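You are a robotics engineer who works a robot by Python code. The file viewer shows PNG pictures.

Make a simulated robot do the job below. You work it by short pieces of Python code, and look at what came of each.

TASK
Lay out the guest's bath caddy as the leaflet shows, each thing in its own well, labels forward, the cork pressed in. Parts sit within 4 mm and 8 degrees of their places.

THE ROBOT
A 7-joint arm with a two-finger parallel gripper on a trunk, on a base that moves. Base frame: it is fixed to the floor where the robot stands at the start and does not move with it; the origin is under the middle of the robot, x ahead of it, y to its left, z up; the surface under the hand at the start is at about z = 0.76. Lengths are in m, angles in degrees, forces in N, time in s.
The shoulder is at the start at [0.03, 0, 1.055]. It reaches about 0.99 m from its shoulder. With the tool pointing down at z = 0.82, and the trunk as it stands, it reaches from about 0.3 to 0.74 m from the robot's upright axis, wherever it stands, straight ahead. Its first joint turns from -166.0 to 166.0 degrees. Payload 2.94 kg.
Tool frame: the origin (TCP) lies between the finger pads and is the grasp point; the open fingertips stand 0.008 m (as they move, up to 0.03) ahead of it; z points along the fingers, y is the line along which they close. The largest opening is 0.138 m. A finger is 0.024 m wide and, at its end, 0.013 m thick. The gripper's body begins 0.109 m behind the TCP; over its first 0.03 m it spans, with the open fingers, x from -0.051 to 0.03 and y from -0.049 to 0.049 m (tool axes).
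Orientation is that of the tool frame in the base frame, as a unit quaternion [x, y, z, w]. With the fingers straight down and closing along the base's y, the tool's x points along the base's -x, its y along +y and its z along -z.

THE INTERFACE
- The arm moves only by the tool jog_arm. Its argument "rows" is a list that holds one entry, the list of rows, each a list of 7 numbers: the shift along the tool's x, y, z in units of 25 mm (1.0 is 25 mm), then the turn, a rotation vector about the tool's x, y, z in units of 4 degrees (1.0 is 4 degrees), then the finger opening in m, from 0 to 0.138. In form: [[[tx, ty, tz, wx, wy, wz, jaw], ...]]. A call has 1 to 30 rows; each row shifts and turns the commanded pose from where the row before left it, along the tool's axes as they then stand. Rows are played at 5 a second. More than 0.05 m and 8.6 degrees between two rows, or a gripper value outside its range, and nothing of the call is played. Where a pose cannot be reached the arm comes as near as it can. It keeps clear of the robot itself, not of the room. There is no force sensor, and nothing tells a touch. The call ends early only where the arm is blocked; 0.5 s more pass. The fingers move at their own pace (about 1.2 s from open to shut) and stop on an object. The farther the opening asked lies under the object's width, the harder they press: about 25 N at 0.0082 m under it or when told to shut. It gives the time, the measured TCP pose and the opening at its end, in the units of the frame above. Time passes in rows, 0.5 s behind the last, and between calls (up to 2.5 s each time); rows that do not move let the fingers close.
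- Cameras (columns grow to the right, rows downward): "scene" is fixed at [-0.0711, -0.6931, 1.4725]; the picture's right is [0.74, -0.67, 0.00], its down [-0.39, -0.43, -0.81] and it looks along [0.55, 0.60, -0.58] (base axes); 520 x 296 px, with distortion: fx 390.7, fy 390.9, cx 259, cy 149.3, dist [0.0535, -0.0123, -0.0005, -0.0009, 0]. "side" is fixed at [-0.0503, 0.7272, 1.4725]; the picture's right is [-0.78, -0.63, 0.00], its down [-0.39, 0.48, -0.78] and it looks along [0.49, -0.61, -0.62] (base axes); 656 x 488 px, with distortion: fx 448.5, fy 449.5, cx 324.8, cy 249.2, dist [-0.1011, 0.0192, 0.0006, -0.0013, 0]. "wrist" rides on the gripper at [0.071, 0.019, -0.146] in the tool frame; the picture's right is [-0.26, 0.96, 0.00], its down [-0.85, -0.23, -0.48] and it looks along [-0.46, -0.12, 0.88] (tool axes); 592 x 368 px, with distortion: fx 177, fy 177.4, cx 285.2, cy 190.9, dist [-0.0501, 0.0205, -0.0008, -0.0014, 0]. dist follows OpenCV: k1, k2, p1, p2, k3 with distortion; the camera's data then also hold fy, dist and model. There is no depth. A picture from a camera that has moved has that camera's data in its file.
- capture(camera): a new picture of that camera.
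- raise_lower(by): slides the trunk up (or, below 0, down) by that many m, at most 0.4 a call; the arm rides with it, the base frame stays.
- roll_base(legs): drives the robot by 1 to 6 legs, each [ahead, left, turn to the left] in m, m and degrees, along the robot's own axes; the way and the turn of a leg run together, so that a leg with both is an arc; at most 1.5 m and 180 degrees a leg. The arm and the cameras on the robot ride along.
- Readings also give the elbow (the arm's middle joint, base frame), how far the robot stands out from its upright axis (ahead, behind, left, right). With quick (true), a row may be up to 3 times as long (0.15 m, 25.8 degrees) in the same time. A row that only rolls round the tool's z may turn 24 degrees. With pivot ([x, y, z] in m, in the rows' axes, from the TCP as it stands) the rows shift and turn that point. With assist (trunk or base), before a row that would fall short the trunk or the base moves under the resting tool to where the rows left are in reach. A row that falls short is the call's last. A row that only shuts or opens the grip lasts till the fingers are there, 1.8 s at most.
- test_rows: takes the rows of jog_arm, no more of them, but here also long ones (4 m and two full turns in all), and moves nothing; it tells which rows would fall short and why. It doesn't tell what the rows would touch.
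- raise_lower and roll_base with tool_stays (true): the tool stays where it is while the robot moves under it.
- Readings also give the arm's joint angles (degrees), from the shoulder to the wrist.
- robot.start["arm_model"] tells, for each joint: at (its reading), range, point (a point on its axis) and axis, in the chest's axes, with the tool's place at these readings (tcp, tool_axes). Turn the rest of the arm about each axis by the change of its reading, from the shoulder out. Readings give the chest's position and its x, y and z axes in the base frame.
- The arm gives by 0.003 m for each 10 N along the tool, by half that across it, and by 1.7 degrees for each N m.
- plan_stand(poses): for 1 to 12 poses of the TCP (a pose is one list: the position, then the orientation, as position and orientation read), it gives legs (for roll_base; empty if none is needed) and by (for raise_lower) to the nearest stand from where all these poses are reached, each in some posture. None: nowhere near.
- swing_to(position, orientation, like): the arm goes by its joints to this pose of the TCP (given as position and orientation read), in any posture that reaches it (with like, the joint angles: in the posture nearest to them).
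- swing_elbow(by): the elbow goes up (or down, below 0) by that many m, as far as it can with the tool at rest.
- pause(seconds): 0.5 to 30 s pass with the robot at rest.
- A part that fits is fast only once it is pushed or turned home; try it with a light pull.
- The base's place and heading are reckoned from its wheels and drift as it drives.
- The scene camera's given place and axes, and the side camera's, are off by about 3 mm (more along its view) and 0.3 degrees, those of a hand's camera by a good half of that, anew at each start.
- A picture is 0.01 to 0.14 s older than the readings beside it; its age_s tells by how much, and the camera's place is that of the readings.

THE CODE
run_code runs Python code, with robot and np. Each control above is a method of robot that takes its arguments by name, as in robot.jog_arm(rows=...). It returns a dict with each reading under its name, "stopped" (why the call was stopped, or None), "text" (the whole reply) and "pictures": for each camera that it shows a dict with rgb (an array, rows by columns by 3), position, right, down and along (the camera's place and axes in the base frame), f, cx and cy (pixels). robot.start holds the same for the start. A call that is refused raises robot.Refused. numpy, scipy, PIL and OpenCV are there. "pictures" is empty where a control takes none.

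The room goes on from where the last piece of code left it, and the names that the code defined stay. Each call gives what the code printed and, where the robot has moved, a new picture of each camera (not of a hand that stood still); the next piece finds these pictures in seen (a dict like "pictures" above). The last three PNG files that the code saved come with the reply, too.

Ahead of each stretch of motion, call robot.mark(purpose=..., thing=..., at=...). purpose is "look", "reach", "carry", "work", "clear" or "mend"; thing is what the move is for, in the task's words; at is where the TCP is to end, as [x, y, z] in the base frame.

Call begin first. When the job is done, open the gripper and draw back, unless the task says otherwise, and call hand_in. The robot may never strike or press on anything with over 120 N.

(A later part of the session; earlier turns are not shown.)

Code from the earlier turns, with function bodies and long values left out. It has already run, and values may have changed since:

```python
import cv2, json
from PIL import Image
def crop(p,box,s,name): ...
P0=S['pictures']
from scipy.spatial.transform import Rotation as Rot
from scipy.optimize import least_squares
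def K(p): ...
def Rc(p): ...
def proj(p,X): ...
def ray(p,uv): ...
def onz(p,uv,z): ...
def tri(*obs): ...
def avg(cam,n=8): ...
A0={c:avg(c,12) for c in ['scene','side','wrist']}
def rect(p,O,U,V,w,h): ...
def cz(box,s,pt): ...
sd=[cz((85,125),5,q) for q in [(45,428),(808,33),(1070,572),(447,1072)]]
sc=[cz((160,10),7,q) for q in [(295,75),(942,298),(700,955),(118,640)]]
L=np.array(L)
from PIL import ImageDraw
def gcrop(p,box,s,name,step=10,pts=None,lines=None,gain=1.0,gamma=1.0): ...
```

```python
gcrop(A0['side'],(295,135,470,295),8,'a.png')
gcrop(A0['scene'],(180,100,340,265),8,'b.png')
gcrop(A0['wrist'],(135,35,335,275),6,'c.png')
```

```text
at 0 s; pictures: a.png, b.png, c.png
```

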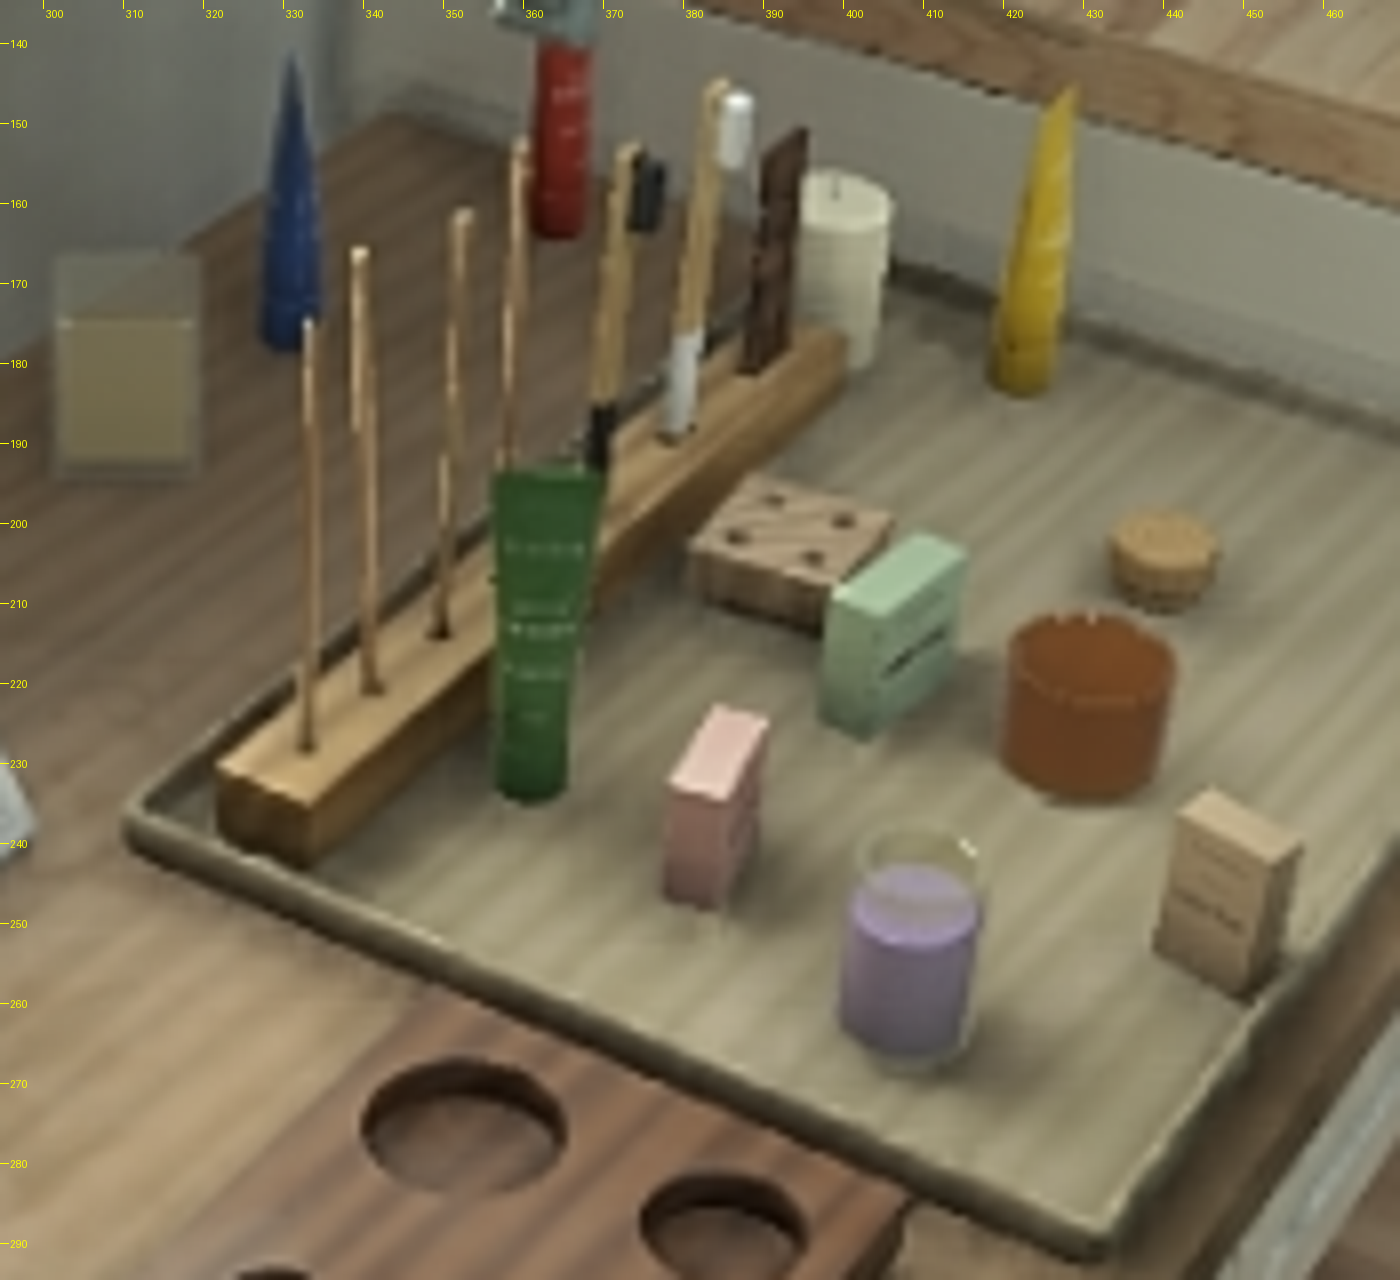

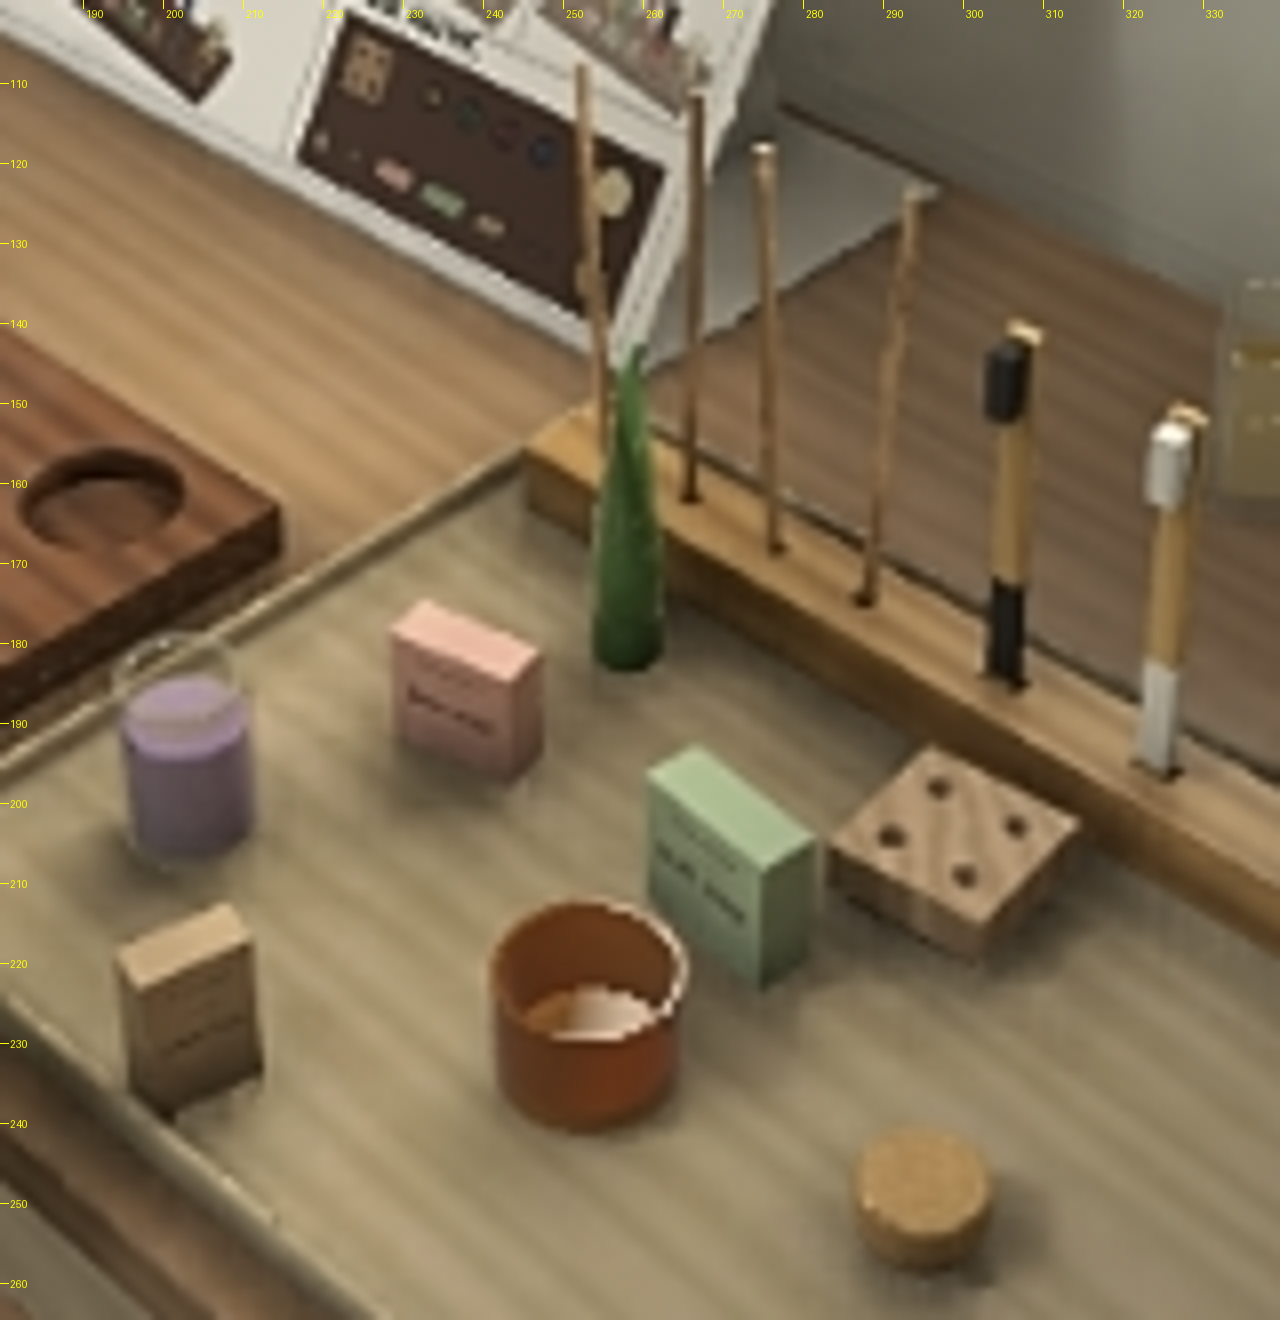

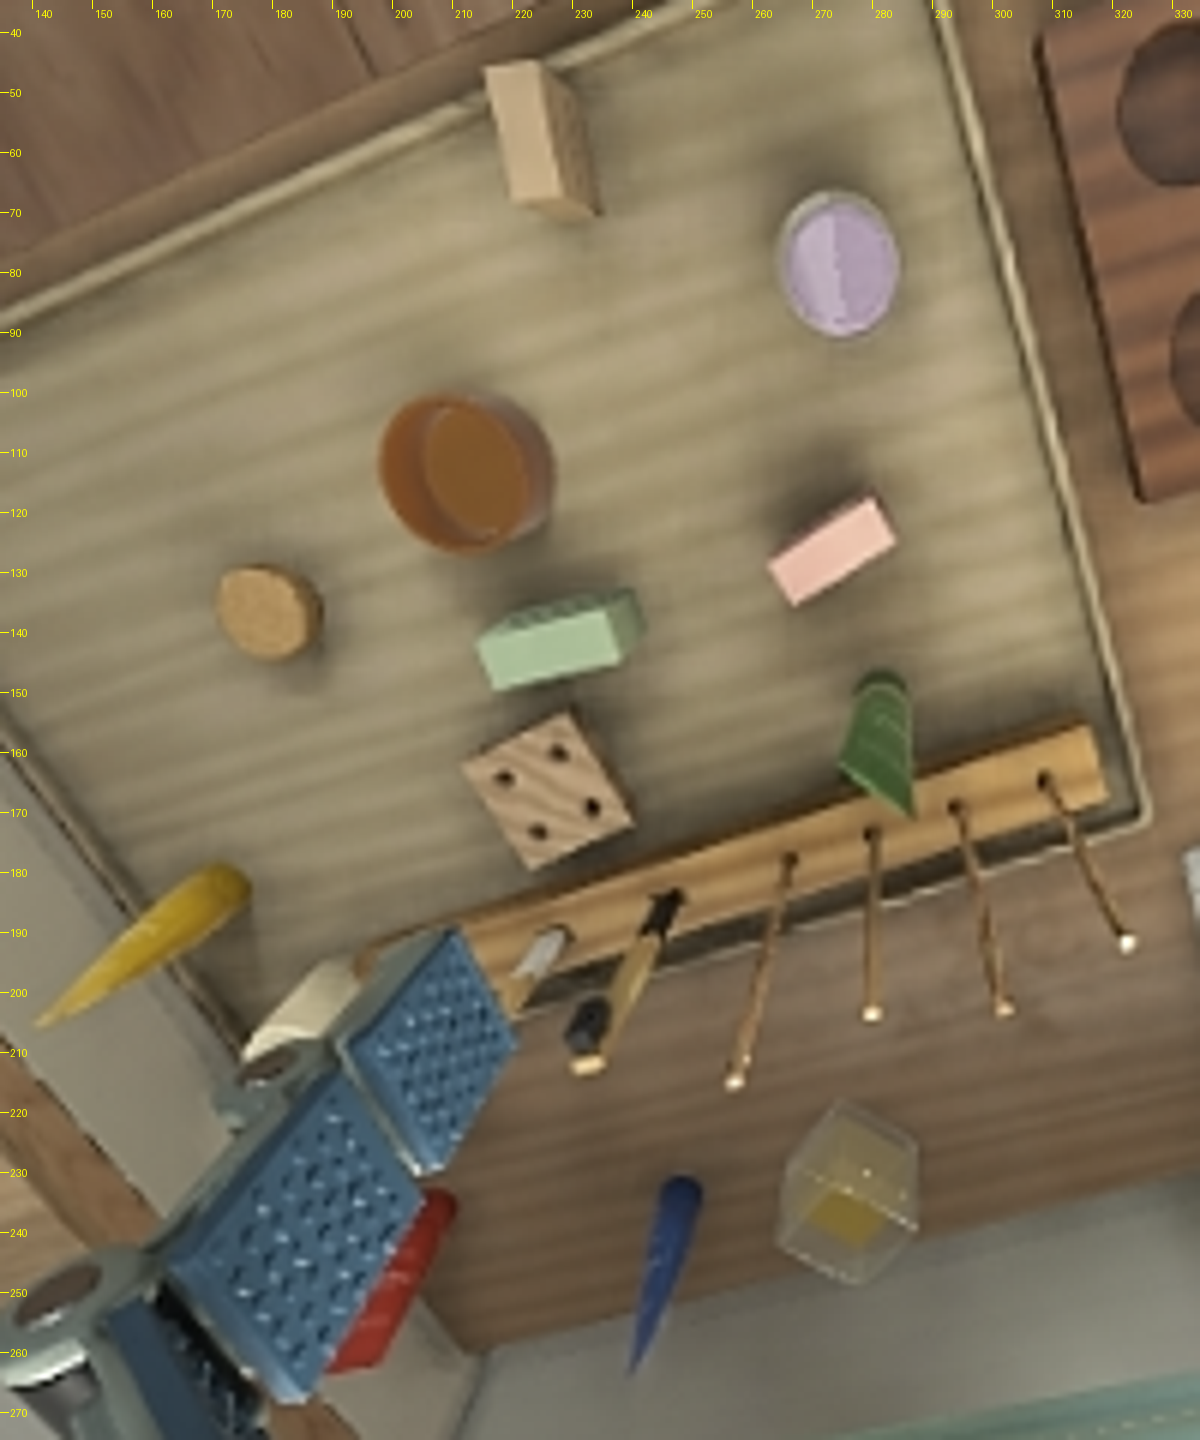

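```python
obs={}
def add(view,box,s,d):
    for k,q in d.items(): obs.setdefault(k,{})[view]=np.array(cz(box,s,q))
add('side',(215,250),6,dict(T1=(422,552),T2=(516,459),T3=(603,371),T4=(684,288),CW=(828,157),SW=(1022,232),CS=(929,343),TW=(838,447),Qa=(246,641),Qb=(118,767),Qc=(387,731),Qd=(258,864),Ca=(1160,210),Cc=(36,790),Cd=(450,1075),B1=(399,945),B2=(495,837),GW=(733,566),PW=(612,706)))
add('scene',(80,100),9,dict(T1=(594,269),T2=(674,321),T3=(761,379),T4=(851,439),CW=(1016,562),SW=(812,688),CS=(679,592),TW=(569,513),Qb=(465,131),Qa=(545,182),Qd=(328,185),Qc=(410,241),Ca=(803,815),Cb=(1213,567),Cc=(468,93),Cd=(75,260),B1=(195,239),B2=(261,288),GW=(464,435),PW=(352,354)))
add('wrist',(300,0),6,dict(T1=(946,323),T2=(788,382),T3=(641,436),T4=(503,486),CW=(258,560),SW=(196,312),CS=(398,236),TW=(581,160),Qa=(1136,325),Qb=(1366,229),Qc=(1197,92),Ca=(52,243),Cb=(155,713),Cc=(1437,252)))
add('side',(295,135),8,dict(R1=(310,324),R2=(359,254),R3=(462,215),R4=(520,145),H1=(306,748),H2=(372,689),H3=(439,633),lc=(773,499),lb=(843,520),la=(813,557),ld=(737,538),p1=(722,799),p2=(669,786),p3=(718,705),p4=(768,717),g1=(878,615),g2=(832,594),g3=(922,532),g4=(967,551),t1=(1272,866),t2=(1180,815),t3=(1211,789),t4=(1302,839),cork=(1163,542),bb=(630,150),wb=(720,87)))
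add('scene',(180,100),8,dict(R1=(582,68),R2=(696,95),R3=(764,149),R4=(912,190),H2=(689,497),H3=(776,548),H4=(864,600),ld=(938,787),lc=(1016,825),lb=(964,876),la=(891,836),p1=(391,630),p2=(424,600),p3=(543,653),p4=(512,683),g1=(648,772),g2=(697,745),g3=(815,838),g4=(764,868),t1=(116,956),t2=(228,903),t3=(251,936),t4=(138,990),cork=(922,1181),bb=(1024,332),wb=(1187,415)))
add('wrist',(135,35),6,dict(R1=(1127,942),R2=(1005,1008),R3=(872,1013),R4=(735,1081),H1=(1046,780),H2=(956,806),H3=(872,833),H4=(790,859),la=(559,752),lb=(505,778),lc=(538,832),ld=(592,807),p1=(875,497),p2=(897,541),p3=(795,606),p4=(767,566),g1=(603,610),g2=(622,660),g3=(496,692),g4=(476,643),t1=(538,60),t2=(563,198),t3=(511,203),t4=(485,66),cork=(263,613),bb=(588,1064)))
add('side',(85,125),5,dict(L0=(45,428),L1=(808,33),L2=(1070,572),L3=(447,1072)))
add('scene',(160,10),7,dict(L0=(295,75),L1=(942,298),L3=(118,640)))
add('wrist',(330,120),5,dict(L2=(15,288),L3=(790,48)))
def adj(p,d):
    # d: rotation vector and shift in the camera's own axes
    R=Rc(p); q=dict(p); q['position']=np.array(p['position'])+R.T@d[3:6]
    R2=Rot.from_rotvec(d[:3]).as_matrix().T@R
    q['right'],q['down'],q['along']=R2; return q
names=list(obs); cams=['scene','side','wrist']
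X0=np.array([tri(*[(A0[v],u) for v,u in obs[n].items()])[0] for n in names])
sig={'scene':[.005]*3+[.003,.003,.005],'side':[.005]*3+[.003,.003,.005],'wrist':[.003]*3+[.0017]*3}
top=[names.index(n) for n in 'T1 T2 T3 T4 CW SW CS TW GW PW Qa Qb Qc Qd Ca Cb Cc Cd B1 B2'.split()]
def res(x):
    C={c:adj(A0[c],x[6*i:6*i+6]) for i,c in enumerate(cams)}; X=x[18:].reshape(-1,3); r=[]
    for c in cams:
        idx=[i for i,n in enumerate(names) if c in obs[n]]
        r.append(((proj(C[c],X[idx])-np.array([obs[names[i]][c] for i in idx]))/.3).ravel())
    r.append(x[:18]/np.concatenate([sig[c] for c in cams]))
    r.append((X[top,2]-X[top,2].mean())/.0003)
    return np.concatenate(r)
s=least_squares(res,np.r_[np.zeros(18),X0.ravel()],loss='soft_l1',x_scale=1e-3)
D={c:s.x[6*i:6*i+6] for i,c in enumerate(cams)}
for c in cams: print(c,np.degrees(D[c][:3]).round(2),(D[c][3:]*1e3).round(1))
C0={c:adj(A0[c],D[c]) for c in cams}
PT=dict(zip(names,s.x[18:].reshape(-1,3)))
np.set_printoptions(suppress=True,linewidth=160)
for n in names: print(n,PT[n].round(4),[ (v,(proj(C0[v],PT[n])-u).round(1).tolist()) for v,u in obs[n].items()])
```

```text
scene [-0.52  0.04  0.18] [-0.8  1.2  2. ]
side [-0.01  0.15  0.01] [-1.  -1.2 -2. ]
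wrist [ 0.08  0.17 -0.18] [-0.3  0.   0. ]
T1 [0.3722 0.3307 0.785 ] [('side', [-0.0, 0.3]), ('scene', [-0.1, -0.1]), ('wrist', [-0.2, 0.1])]
T2 [0.3752 0.2806 0.785 ] [('side', [-0.0, 0.2]), ('scene', [0.1, 0.2]), ('wrist', [0.0, 0.1])]
T3 [0.3787 0.2303 0.7849] [('side', [0.0, 0.1]), ('scene', [-0.0, 0.1]), ('wrist', [0.0, 0.1])]
T4 [0.3822 0.1805 0.7849] [('side', [0.0, 0.2]), ('scene', [-0.1, 0.0]), ('wrist', [-0.1, 0.2])]
CW [0.3841 0.0891 0.7848] [('side', [0.2, -0.1]), ('scene', [-0.2, -0.1]), ('wrist', [0.1, 0.2])]
SW [0.3027 0.0776 0.7849] [('side', [0.3, 0.1]), ('scene', [-0.1, 0.3]), ('wrist', [0.2, 0.4])]
CS [0.2982 0.1467 0.7848] [('side', [-0.2, -0.1]), ('scene', [-0.0, 0.1]), ('wrist', [-0.1, -0.1])]
TW [0.294  0.2066 0.7848] [('side', [-0.0, -0.1]), ('scene', [0.1, 0.1]), ('wrist', [0.1, -0.1])]
Qa [0.3911 0.3927 0.7849] [('side', [-0.0, 0.1]), ('scene', [1.0, -0.0]), ('wrist', [-0.0, -0.1])]
Qb [0.3868 0.4511 0.7847] [('side', [0.1, -0.0]), ('scene', [0.1, -0.6]), ('wrist', [0.1, 0.0])]
Qc [0.3333 0.389  0.7848] [('side', [-0.2, -0.2]), ('scene', [0.3, 0.3]), ('wrist', [0.0, -0.3])]
Qd [0.3295 0.4479 0.7848] [('side', [0.0, -0.1]), ('scene', [-0.2, -0.2])]
Ca [0.2706 0.0326 0.7847] [('side', [-0.0, -0.7]), ('scene', [-0.4, -0.2]), ('wrist', [-0.1, -0.0])]
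Cc [0.4    0.4732 0.7848] [('side', [-0.1, -0.0]), ('scene', [0.2, -0.1]), ('wrist', [-0.1, -0.2])]
Cd [0.2398 0.4621 0.7847] [('side', [-0.0, -0.2]), ('scene', [-0.8, -0.3])]
B1 [0.2782 0.4417 0.785 ] [('side', [0.0, 0.2]), ('scene', [0.4, 0.1])]
B2 [0.2811 0.3968 0.7849] [('side', [0.0, 0.1]), ('scene', [0.2, 0.0])]
GW [0.29   0.27   0.7848] [('side', [0.0, -0.1]), ('scene', [-0.1, -0.1])]
PW [0.2849 0.338  0.7849] [('side', [-0.0, 0.0]), ('scene', [0.0, 0.0])]
Cb [0.428  0.0424 0.7849] [('scene', [0.1, 0.3]), ('wrist', [0.2, -0.0])]
R1 [ 0.5252 -0.0138  0.952 ] [('side', [-0.1, 0.1]), ('scene', [0.1, -0.7]), ('wrist', [-0.2, -0.2])]
R2 [ 0.5381 -0.055   0.9535] [('side', [0.0, 0.3]), ('scene', [0.1, -0.4]), ('wrist', [-0.1, -0.0])]
R3 [ 0.5289 -0.0958  0.954 ] [('side', [0.1, 0.1]), ('scene', [0.0, -0.0]), ('wrist', [0.0, 0.0])]
R4 [ 0.5426 -0.1461  0.9548] [('side', [0.1, -0.1]), ('scene', [-0.2, 0.4]), ('wrist', [0.1, 0.3])]
H1 [ 0.5292 -0.0203  0.7924] [('side', [-0.1, -0.0]), ('wrist', [-0.1, -0.1])]
H2 [ 0.5316 -0.0604  0.7929] [('side', [0.3, -0.0]), ('scene', [0.0, 0.1]), ('wrist', [0.5, 0.1])]
H3 [ 0.5344 -0.1011  0.7927] [('side', [0.2, 0.0]), ('scene', [-0.0, 0.0]), ('wrist', [0.1, 0.2])]
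lc [ 0.4941 -0.2482  0.7914] [('side', [-0.0, 0.0]), ('scene', [0.0, -0.0]), ('wrist', [-0.0, -0.0])]
lb [ 0.4666 -0.2519  0.7911] [('side', [0.1, 0.2]), ('scene', [0.1, -0.2]), ('wrist', [-0.0, -0.0])]
la [ 0.4624 -0.2245  0.7907] [('side', [0.0, 0.2]), ('scene', [-0.1, -0.1]), ('wrist', [-0.2, 0.2])]
ld [ 0.4899 -0.2195  0.7905] [('side', [0.3, 0.1]), ('scene', [0.1, -0.1]), ('wrist', [0.2, 0.0])]
p1 [ 0.3964 -0.0611  0.8103] [('side', [0.0, 0.1]), ('scene', [-0.2, -0.1]), ('wrist', [-0.1, 0.2])]
p2 [ 0.4136 -0.057   0.8101] [('side', [-0.0, -0.1]), ('scene', [-0.2, 0.1]), ('wrist', [-0.0, 0.1])]
p3 [ 0.4261 -0.103   0.8098] [('side', [-0.3, 0.1]), ('scene', [-0.0, -0.1]), ('wrist', [-0.5, -0.1])]
p4 [ 0.4091 -0.1079  0.8101] [('side', [0.0, 0.1]), ('scene', [0.1, -0.1]), ('wrist', [-0.0, -0.0])]
g1 [ 0.4076 -0.1733  0.8167] [('side', [0.2, -0.0]), ('scene', [-0.0, 0.0]), ('wrist', [0.2, 0.1])]
g2 [ 0.4272 -0.1741  0.8163] [('side', [-0.2, 0.0]), ('scene', [-0.1, 0.0]), ('wrist', [-0.1, -0.0])]
g3 [ 0.4251 -0.2278  0.816 ] [('side', [-0.6, -0.2]), ('scene', [0.0, 0.1]), ('wrist', [-0.0, -0.3])]
g4 [ 0.4053 -0.2267  0.8165] [('side', [-0.0, -0.1]), ('scene', [0.2, -0.0]), ('wrist', [0.1, -0.2])]
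t1 [ 0.2429 -0.1281  0.8191] [('side', [-0.1, 0.0]), ('scene', [-0.3, -0.0]), ('wrist', [-0.1, 0.1])]
t2 [ 0.2784 -0.1343  0.8193] [('side', [-0.5, -0.4]), ('scene', [0.1, 0.3]), ('wrist', [0.1, -0.3])]
t3 [ 0.2753 -0.1507  0.8209] [('side', [-0.1, -0.3]), ('scene', [0.3, 0.2]), ('wrist', [0.2, -0.4])]
t4 [ 0.2402 -0.1443  0.8205] [('side', [0.2, 0.2]), ('scene', [0.1, -0.2]), ('wrist', [-0.0, 0.0])]
cork [ 0.3737 -0.3216  0.7866] [('side', [0.2, -0.1]), ('scene', [0.0, 0.0]), ('wrist', [0.2, 0.0])]
bb [ 0.5355 -0.201   0.9341] [('side', [0.0, 0.0]), ('scene', [-0.0, 0.0]), ('wrist', [0.0, 0.1])]
wb [ 0.5387 -0.2611  0.9341] [('side', [0.0, 0.0]), ('scene', [0.0, -0.0])]
H4 [ 0.5366 -0.1412  0.7926] [('scene', [-0.0, 0.0]), ('wrist', [-0.0, 0.1])]
L0 [0.717  0.4681 1.0227] [('side', [-0.1, -0.1]), ('scene', [-0.1, 0.4])]
L1 [0.7471 0.0494 1.024 ] [('side', [-0.0, -0.1]), ('scene', [-0.0, 0.1])]
L2 [0.596  0.041  0.7613] [('side', [-0.4, -0.2]), ('wrist', [-0.2, -0.5])]
L3 [0.5661 0.4591 0.7637] [('side', [0.0, 0.1]), ('scene', [-0.3, -0.2]), ('wrist', [-0.1, 0.2])]
at 0 s; pictures: none, as the robot has not moved
```

```python
from scipy.ndimage import map_coordinates, gaussian_filter1d
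def Rz(a): return Rot.from_euler('z',a,degrees=True).as_matrix()
def seg(a,b,n=8,m=.15):
    t=np.linspace(m,1-m,n)[:,None]; a=np.asarray(a,float); b=np.asarray(b,float)
    return a+(b-a)*t, np.tile((b-a)/np.linalg.norm(b-a),(n,1))
def circ(c,r,n=24,a0=0,a1=360,R=np.eye(3)):
    a=np.radians(np.linspace(a0,a1,n,endpoint=(a1-a0)<360))
    return np.asarray(c)+r*np.c_[np.cos(a),np.sin(a),0*a]@R.T, np.c_[-np.sin(a),np.cos(a),0*a]@R.T
def rectE(c,dx,dy,yaw,n=(5,5),m=.2):
    R=Rz(yaw); k=[np.asarray(c)+R@np.array([sx*dx/2,sy*dy/2,0]) for sx,sy in [(-1,-1),(1,-1),(1,1),(-1,1)]]
    return [seg(k[i],k[(i+1)%4],n[i%2],m) for i in range(4)]
def cat(E): return np.concatenate([e[0] for e in E]),np.concatenate([e[1] for e in E])
def imf(p):
    if '_f' not in p: p['_f']=p['rgb'].astype(np.float32)
    return p['_f']
def edges(p,X,T,rng=2.0,thr=4):
    uv=proj(p,X); t=proj(p,X+T*1e-4)-uv; t/=np.linalg.norm(t,axis=1)[:,None]+1e-12; n=np.c_[t[:,1],-t[:,0]]
    s=np.arange(-rng-1,rng+1.01,.125); im=imf(p); prof=0
    for o in (-.5,0,.5):
        Q=uv[:,None]+n[:,None]*s[None,:,None]+t[:,None]*o
        prof=prof+np.stack([map_coordinates(im[...,k],[Q[...,1],Q[...,0]],order=1,mode='nearest') for k in range(3)],-1)/3
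    g=np.linalg.norm(gaussian_filter1d(prof,3.5,axis=1,order=1,mode='nearest'),axis=2)*8
    w=g*np.exp(-.5*(s/(rng*.9))**2); w[:,np.abs(s)>rng]=0
    loc=np.zeros_like(g,bool); loc[:,1:-1]=(g[:,1:-1]>=g[:,:-2])&(g[:,1:-1]>g[:,2:]); w=w*loc
    i=np.clip(w.argmax(1),1,len(s)-2); ar=np.arange(len(i)); a,b,c=g[ar,i-1],g[ar,i],g[ar,i+1]
    off=s[i]+.125*np.clip(.5*(a-c)/(a-2*b+c-1e-9),-1,1)
    H,W=im.shape[:2]
    ok=(w.max(1)>0)&(b>thr)&(uv[:,0]>2)&(uv[:,0]<W-3)&(uv[:,1]>2)&(uv[:,1]<H-3)
    if 'mask' in p:
        ok&=~p['mask'][np.clip(uv[:,1].round().astype(int),0,H-1),np.clip(uv[:,0].round().astype(int),0,W-1)]
    return uv+n*off[:,None],n,ok*np.clip(b/20,.3,1)
def fit(model,x0,views,sig=None,rngs=(2.5,1.5,1.0),camf=None,verbose=True,thr=4):
    x0=np.array(x0,float); x=x0.copy(); sig=np.array(sig,float)
    cf=camf or (lambda x,i:views[i])
    for rg in rngs:
        M=[]
        for i in range(len(views)):
            p=cf(x,i); imf(views[i]); p['_f']=views[i]['_f']; M.append(edges(p,*cat(model(x,p)),rng=rg,thr=thr))
        def r(z):
            xx=x0+z*sig; o=[]
            for i,(e,n,w) in enumerate(M):
                p=cf(xx,i); d=((proj(p,cat(model(xx,p))[0])-e)*n).sum(1)/.3
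                o.append(w*np.sign(d)*np.sqrt(np.log1p(d*d)))
            return np.concatenate(o+[z])
        s=least_squares(r,(x-x0)/sig,diff_step=None,x_scale=1.0,max_nfev=25); x=x0+s.x*sig
    if verbose:
        for i,(e,n,w) in enumerate(M):
            p=cf(x,i); d=((proj(p,cat(model(x,p))[0])-e)*n).sum(1)[w>0]
            print(' view',i,'n',len(d),'/',len(w),'med|d| %.2f'%(np.median(np.abs(d)) if len(d) else -1),end=';')
        print()
    fit.sd=np.sqrt(np.diag(np.linalg.inv(s.jac.T@s.jac)))*sig
    return x
def show(model,x,views,name,pad=12,size=520,gamma=1.0):
    ims=[]
    for p in views:
        uv=proj(p,cat(model(x,p))[0]); c=(uv.max(0)+uv.min(0))/2; h=(uv.max(0)-uv.min(0)).max()/2+pad
        box=np.round([c[0]-h,c[1]-h]).astype(int); hh=int(2*h); box=(box[0],box[1],box[0]+hh,box[1]+hh)
        ims.append(gcrop(p,box,size/hh,None,pts=uv,gamma=gamma))
    W=Image.new('RGB',(size*len(ims),size))
    for i,m in enumerate(ims): W.paste(m,(i*size,0))
    if name: W.save(name)
    return W
def stack(ims,name):
    W=Image.new('RGB',(max(i.width for i in ims),sum(i.height for i in ims))); y=0
    for i in ims: W.paste(i,(0,y)); y+=i.height
    W.save(name)
# caddy model, local coordinates about its centre
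cc=np.mean([PT[k] for k in ['Ca','Cb','Cc','Cd']],0); yaw0=3.9
loc=lambda X:(Rz(-yaw0)@(X-cc))[:2]
PT['Q']=np.mean([PT[k] for k in ['Qa','Qb','Qc','Qd']],0)
WN=['T1','T2','T3','T4','CW','SW','Q','B1','B2','PW','GW','TW','CS']
wsz=dict(T1=[.0135],T2=[.0135],T3=[.0135],T4=[.0135],CW=[.029],SW=[.0225],Q=[.058,.058],B1=[.008,.014],B2=[.008,.014],PW=[.021,.05],GW=[.023,.057],TW=[.019,.039],CS=[.008,.032])
xc=[cc[0],cc[1],.7849,yaw0]; sg=[1e-6,1e-6,.003,1]; WI={}
for k in WN:
    WI[k]=len(xc); xc+=list(loc(PT[k]))+wsz[k]; sg+=[.002]*(2+len(wsz[k]))
NC=len(xc)
def wellc(x,k): i=WI[k]; return np.array(x[:3])+Rz(x[3])@np.array([x[i],x[i+1],0])
def caddy(x,p,keys=None):
    E=[]
    for k in keys or WN:
        i=WI[k]; c=wellc(x,k)
        if len(wsz[k])==1: E.append(circ(c,x[i+2],16 if k[0]=='T' else 28))
        else: E+=rectE(c,x[i+2],x[i+3],x[3],n=(max(2,int(wsz[k][0]/.005)),max(2,int(wsz[k][1]/.005))),m=.3 if k[0]=='B' else .2)
    return E
V0=[C0[c] for c in cams]
xc=fit(caddy,xc,V0,sg)
print(xc[:4])
for k in WN: print(k,wellc(xc,k).round(4),(xc[WI[k]:WI[k]+2+len(wsz[k])]*1e3).round(1))
stack([show(caddy,xc,[V0[1]],None,size=1200)],'a.png'); stack([show(caddy,xc,[V0[2]],None,size=1500)],'b.png')
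```

```text
view 0 n 270 / 274 med|d| 0.16; view 1 n 272 / 274 med|d| 0.09; view 2 n 222 / 274 med|d| 0.12;
[0.33460093 0.25257314 0.78484723 3.98180385]
T1 [0.3724 0.3304 0.7848] [43.1 75.  14. ]
T2 [0.3755 0.2804 0.7848] [42.8 24.9 14. ]
T3 [0.3789 0.2303 0.7848] [ 42.6 -25.3  13.8]
T4 [0.3823 0.1803 0.7848] [ 42.6 -75.4  13.7]
CW [0.3846 0.0887 0.7848] [  38.5 -167.    29.7]
SW [0.303  0.0772 0.7848] [ -43.7 -172.8   23.8]
Q [0.3597 0.4193 0.7848] [ 36.6 164.6  58.6  57.9]
B1 [0.2784 0.4416 0.7848] [-43.  192.4   8.   14.7]
B2 [0.2814 0.3968 0.7848] [-43.1 147.6   8.3  14.8]
PW [0.2851 0.3377 0.7848] [-43.5  88.3  21.6  50. ]
GW [0.2898 0.2695 0.7848] [-43.5  20.   23.9  56.8]
TW [0.2942 0.2062 0.7848] [-43.6 -43.5  20.1  38.7]
CS [0.2983 0.1464 0.7848] [ -43.5 -103.4    8.    32.8]
at 0 s; pictures: a.png, b.png
```

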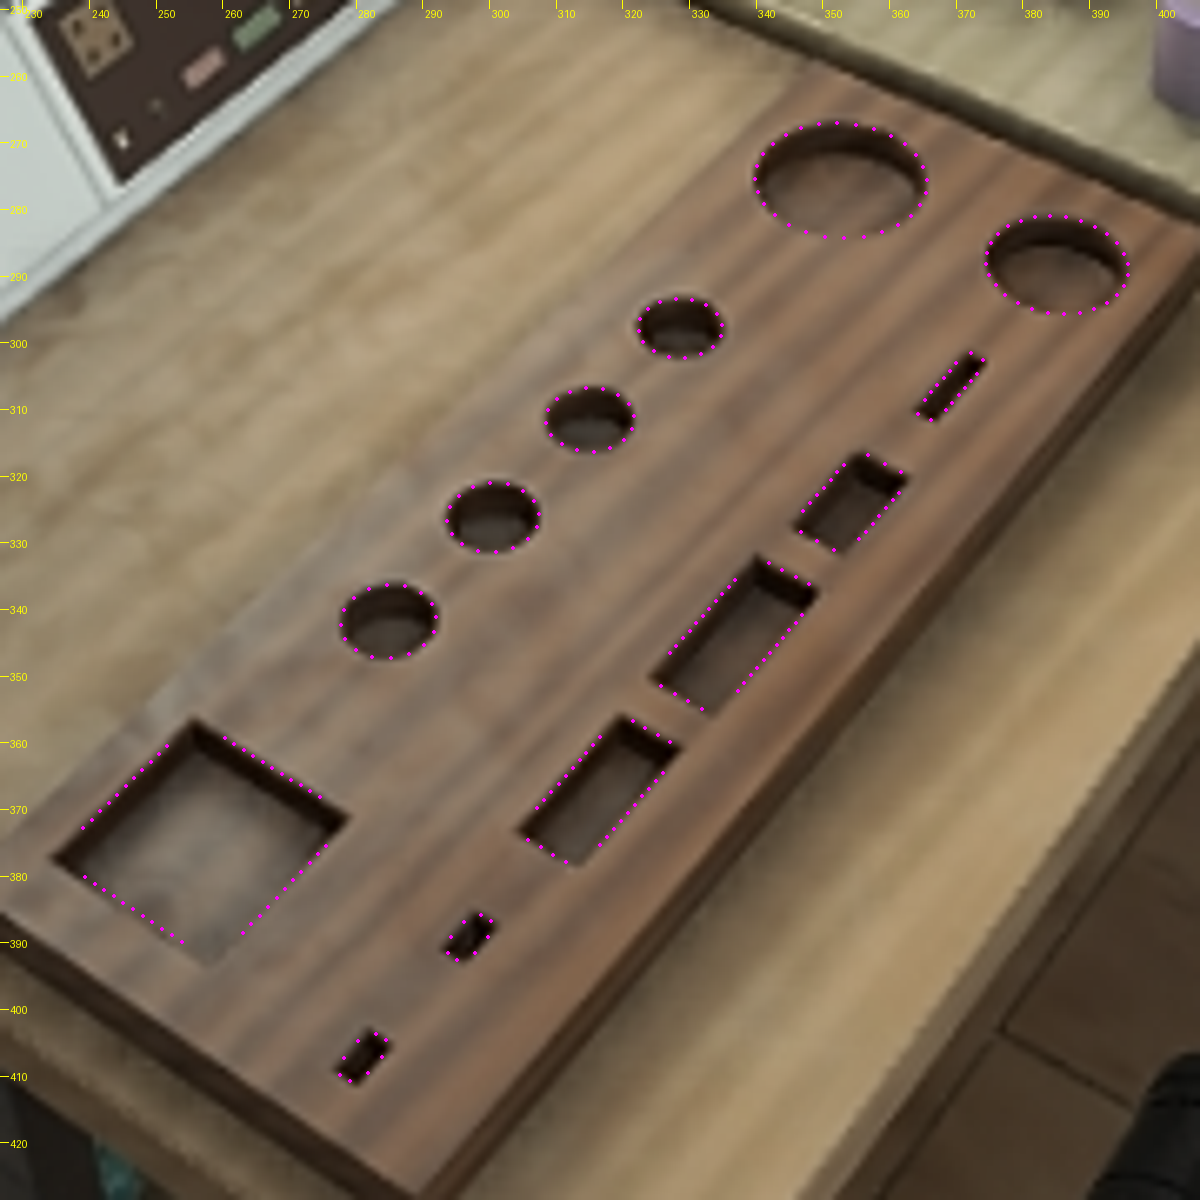

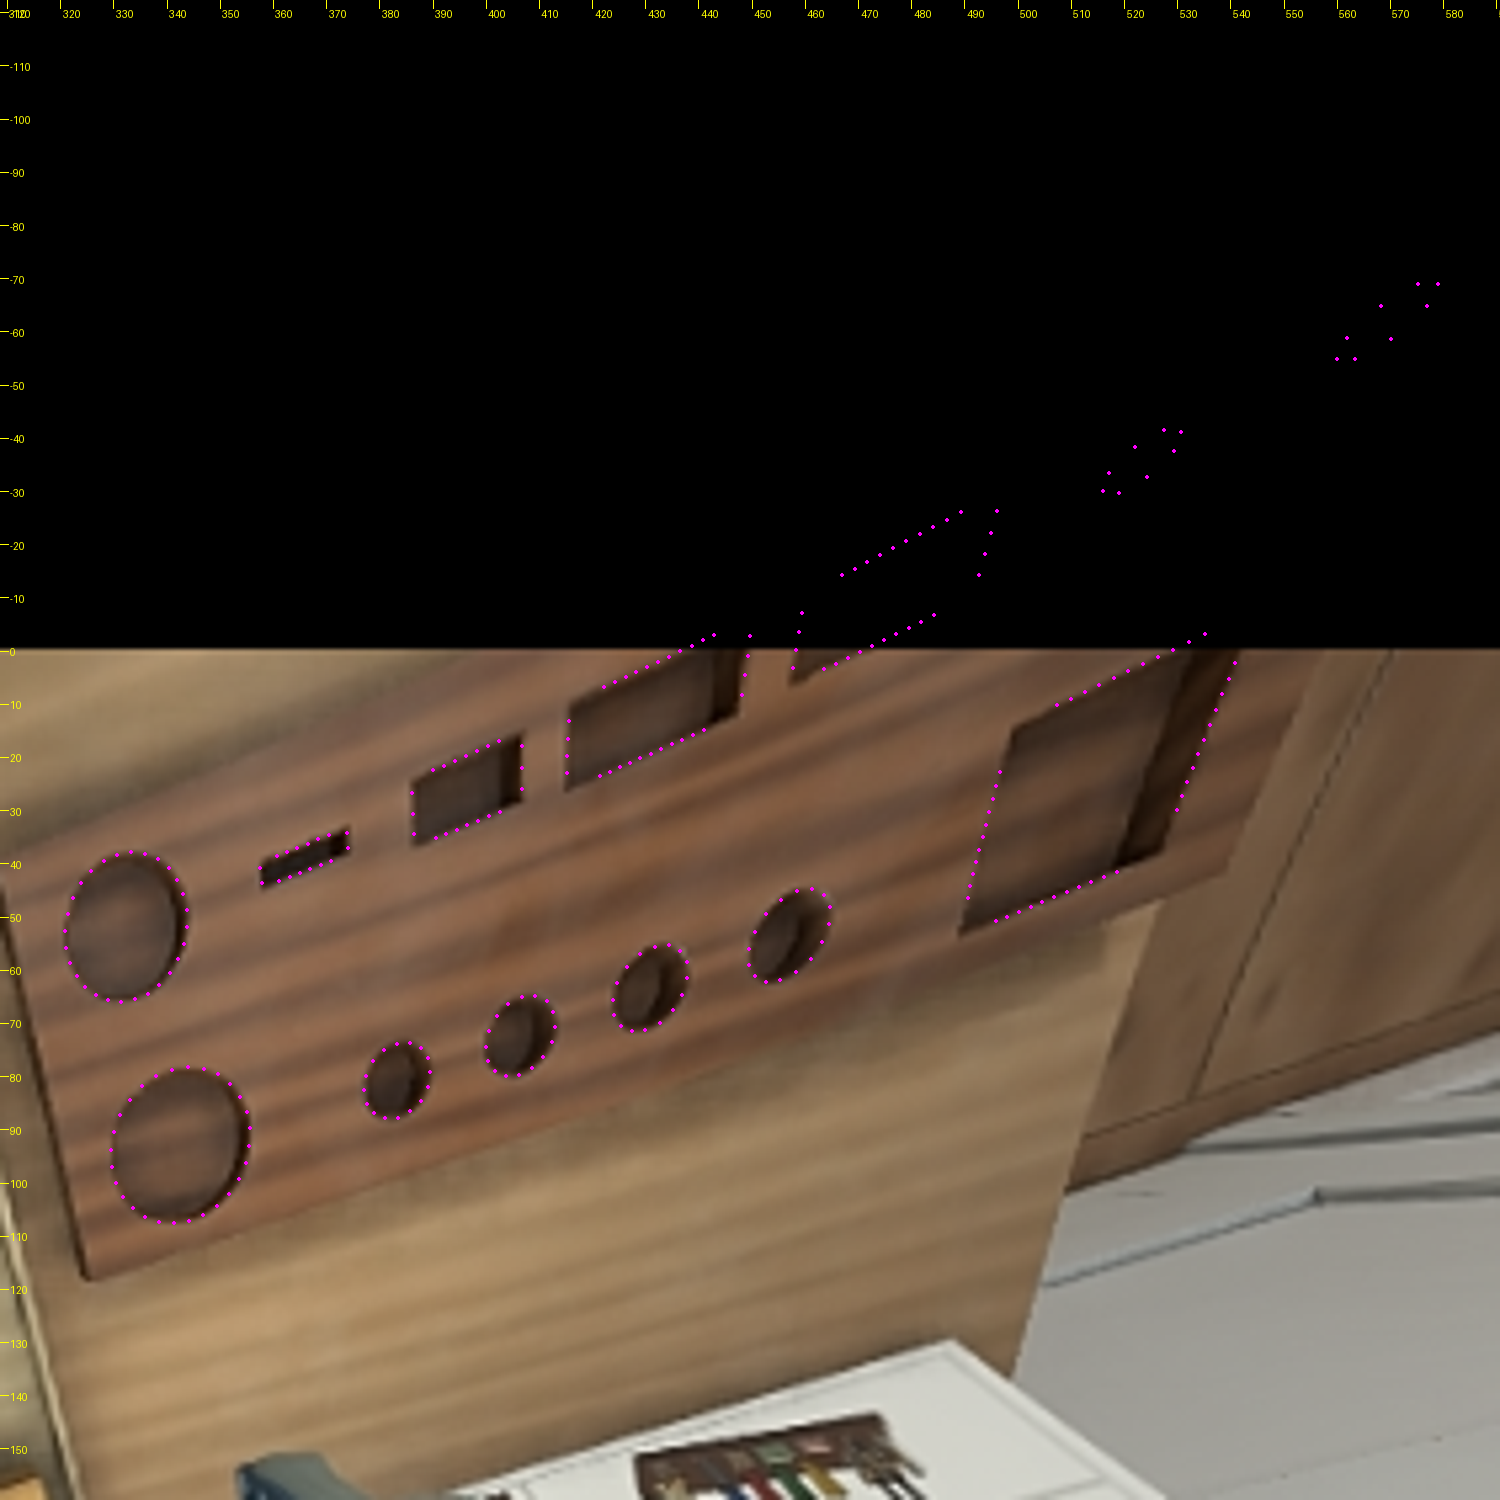

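```python
gcrop(A0['scene'],(320,120,460,270),9,'a.png')
gcrop(A0['side'],(290,20,480,200),7,'b.png')
```

```text
at 0 s; pictures: a.png, b.png
```

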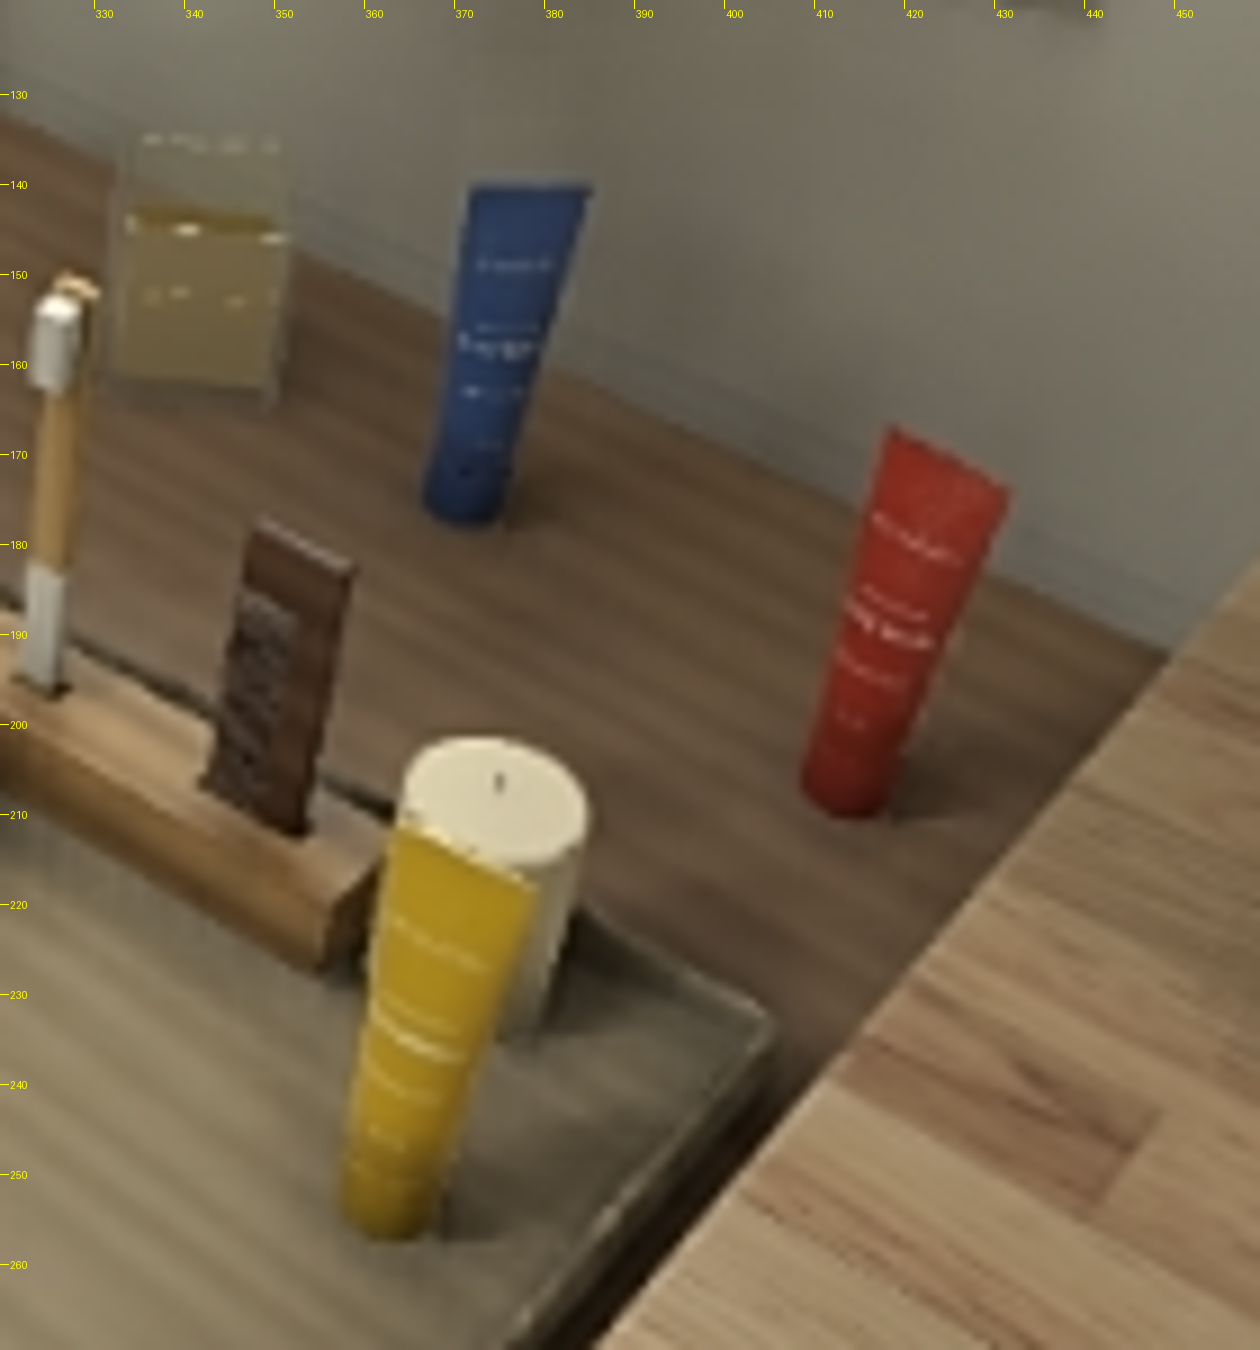

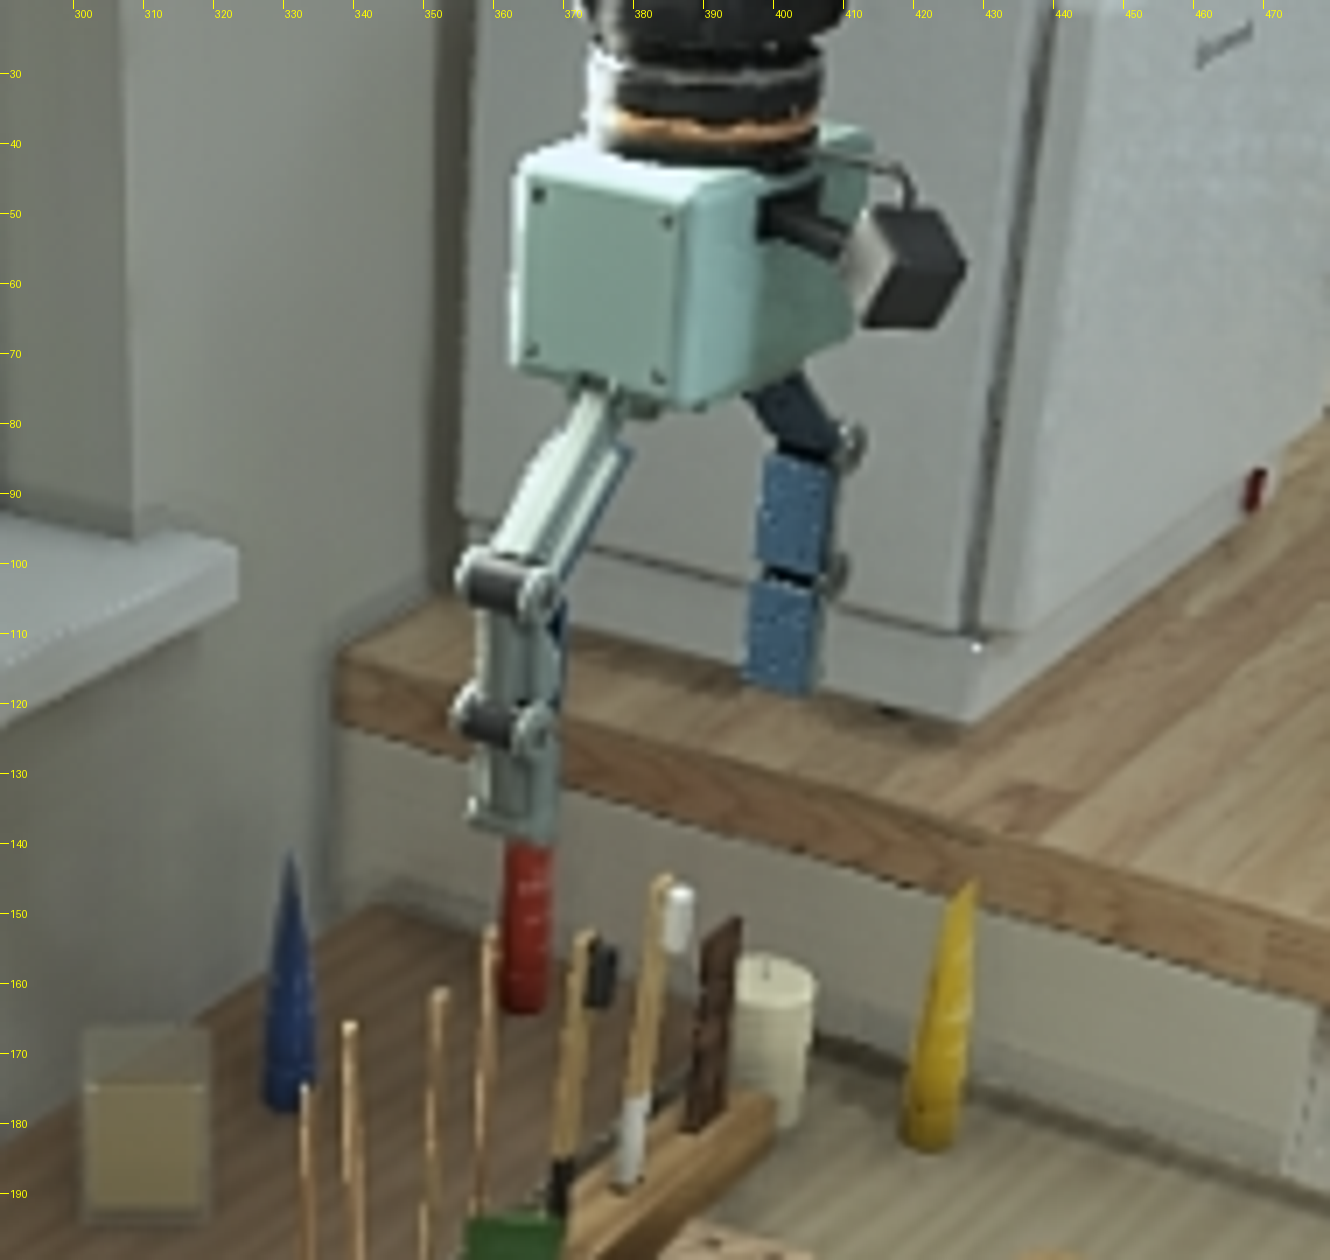

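```python
SC,SD,WR=C0['scene'],C0['side'],C0['wrist']
a=lambda q:cz((320,120),9,q); b=lambda q:cz((295,135),8,q); w=lambda q:cz((135,35),6,q); a2=lambda q:cz((180,100),8,q); b2=lambda q:cz((290,20),7,q)
def T(n,*o):
    X,e=tri(*o); print(n,X.round(4),[k.tolist() for k in e]); return X
tb={}
tb['blue']=T('blue',(SC,a((463,507))),(SD,b((288,335))),(WR,w((682,1195))))
tb['red']=T('red',(SC,a((843,797))),(SD,b((555,225))),(WR,w((437,1208))))
tb['yellow']=T('yellow',(SC,a((385,1215))),(SD,b((1022,380))),(WR,w((225,888))))
tb['green']=T('green',(SC,a2((627,650))),(SD,b((531,780))),(WR,w((880,692))))
g1=T('g top',(SD,b((493,475))),(WR,w((914,819)))); g2=T('g top',(SD,b((608,467))),(WR,w((838,762))))
H=g1[2]
for n,q,z in [('blue',[(470,187),(592,188)],H-.004),('red',[(888,424),(1012,490)],H-.004),('yellow',[(394,825),(537,885)],H)]:
    e=onz(SC,[a(k) for k in q],z); print(n,e.round(4),np.linalg.norm(e[0]-e[1]),np.degrees(np.arctan2(*(e[0]-e[1])[[1,0]]))-90)
print('green',np.degrees(np.arctan2(*(g1-g2)[[1,0]]))-90)
T('candle top',(SC,a((495,800))),(SD,b((840,203))))
T('comb top',(SC,a((355,567))),(SD,b((805,127)))); T('comb top2',(SC,a((258,520))),(SD,b((765,165))))
T('sill corner',(SC,(440.5,101)),(SD,b2((238,545))))
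T('counter front corner',(SD,(492.5,156)),(WR,(71,140.5)))
for z in [.88,.9,.92]: print(z,onz(SC,[a((1260,565)),a((595,1350))],z).round(3),onz(SD,[b2((335,655)),b2((1330,905))],z).round(3))
T('bottle top',(SC,a((205,190))),(SD,b((128,288))),(WR,w((846,1232))))
```

```text
blue [ 0.7387 -0.2765  0.7586] [[0.4, -0.4], [0.2, 0.1], [0.1, -0.3]]
red [ 0.7099 -0.4226  0.7588] [[0.6, -0.7], [0.1, 0.1], [0.1, -0.6]]
yellow [ 0.4869 -0.4252  0.7644] [[0.7, -0.6], [-0.1, 0.1], [-0.1, -0.7]]
green [ 0.4808 -0.0827  0.7659] [[-0.1, 0.0], [0.4, 0.1], [0.2, 0.4]]
g top [ 0.4968 -0.0729  0.8832] [[0.0, 0.0], [0.0, 0.0]]
g top [ 0.4673 -0.0924  0.8885] [[-0.1, -0.0], [-0.1, -0.1]]
blue [[ 0.7247 -0.2635  0.8792]
 [ 0.7503 -0.2879  0.8792]] 0.035359500244688154 46.37133861877882
red [[ 0.7117 -0.4031  0.8792]
 [ 0.7098 -0.4388  0.8792]] 0.035757623679843496 -2.964150494061414
yellow [[ 0.4859 -0.4052  0.8832]
 [ 0.4939 -0.4382  0.8832]] 0.03395857369481311 13.62216348977168
green -56.49584218359557
candle top [ 0.5593 -0.3925  0.8321] [[-0.2, 0.4], [-0.2, -0.3]]
comb top [ 0.5521 -0.3458  0.8842] [[-0.3, 0.4], [-0.2, -0.3]]
comb top2 [ 0.5512 -0.3165  0.8811] [[-0.5, 0.7], [-0.3, -0.6]]
sill corner [ 0.8396 -0.3591  0.9826] [[-1.8, 3.3], [-1.0, -2.7]]
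counter front corner [ 0.3138 -0.4881  0.8827] [[-2.9, 1.9], [-8.3, -1.6]]
0.88 [[ 0.726 -0.495  0.88 ]
 [ 0.396 -0.516  0.88 ]] [[ 0.866 -0.474  0.88 ]
 [ 0.363 -0.531  0.88 ]]
0.9 [[ 0.699 -0.502  0.9  ]
 [ 0.381 -0.522  0.9  ]] [[ 0.836 -0.433  0.9  ]
 [ 0.349 -0.489  0.9  ]]
0.92 [[ 0.672 -0.509  0.92 ]
 [ 0.365 -0.528  0.92 ]] [[ 0.805 -0.393  0.92 ]
 [ 0.336 -0.447  0.92 ]]
bottle top [ 0.7312 -0.1699  0.8274] [[0.0, 0.0], [0.1, 0.1], [0.1, 0.1]]
at 0 s; pictures: none, as the robot has not moved
```

```python
gcrop(A0['side'],(300,150,656,488),4,'a.png',step=20)
gcrop(A0['scene'],(0,60,300,296),4.5,'b.png',step=20)
print('table front-left',onz(SD,(318,470.5),.76),'front right',onz(SD,(506,201),.76),'back left',onz(SD,(102.5,310),.76),'back right',onz(SD,b2((385,905)),.76))
print('dishwasher',onz(SD,[b2((975,725)),b2((460,515))],.88), onz(SC,(463,232),.88))
def qdown(yaw): return (Rot.from_euler('z',yaw,degrees=True)*Rot.from_quat([0,1,0,0])).as_quat()
ps=[[*tb['red'][:2],.87,*qdown(87)],[*tb['red'][:2],.97,*qdown(87)],[*tb['blue'][:2],.87,*qdown(136)],[.731,-.17,.83,*qdown(40)],[.36,.419,.85,*qdown(4)]]
print(robot.plan_stand(poses=[list(map(float,p)) for p in ps]))
```

```text
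table front-left [0.16494194 0.47849855 0.76      ] front right [ 0.23684636 -0.4993145   0.76      ] back left [0.76311442 0.5118432  0.76      ] back right [ 0.82382529 -0.4638036   0.76      ]
dishwasher [[ 0.57727137 -0.6038195   0.88      ]
 [ 0.93930342 -0.68111505  0.88      ]] [ 0.58532319 -0.5678837   0.88      ]
{'stopped': None, 'text': 'legs: [[0.075, -0.15, 0.0]]\nby: 0.1', 'legs': [[0.075, -0.15, 0.0]], 'by': 0.1, 'pictures': {}}
at 0 s; pictures: scene, wrist, side, a.png, b.png
```

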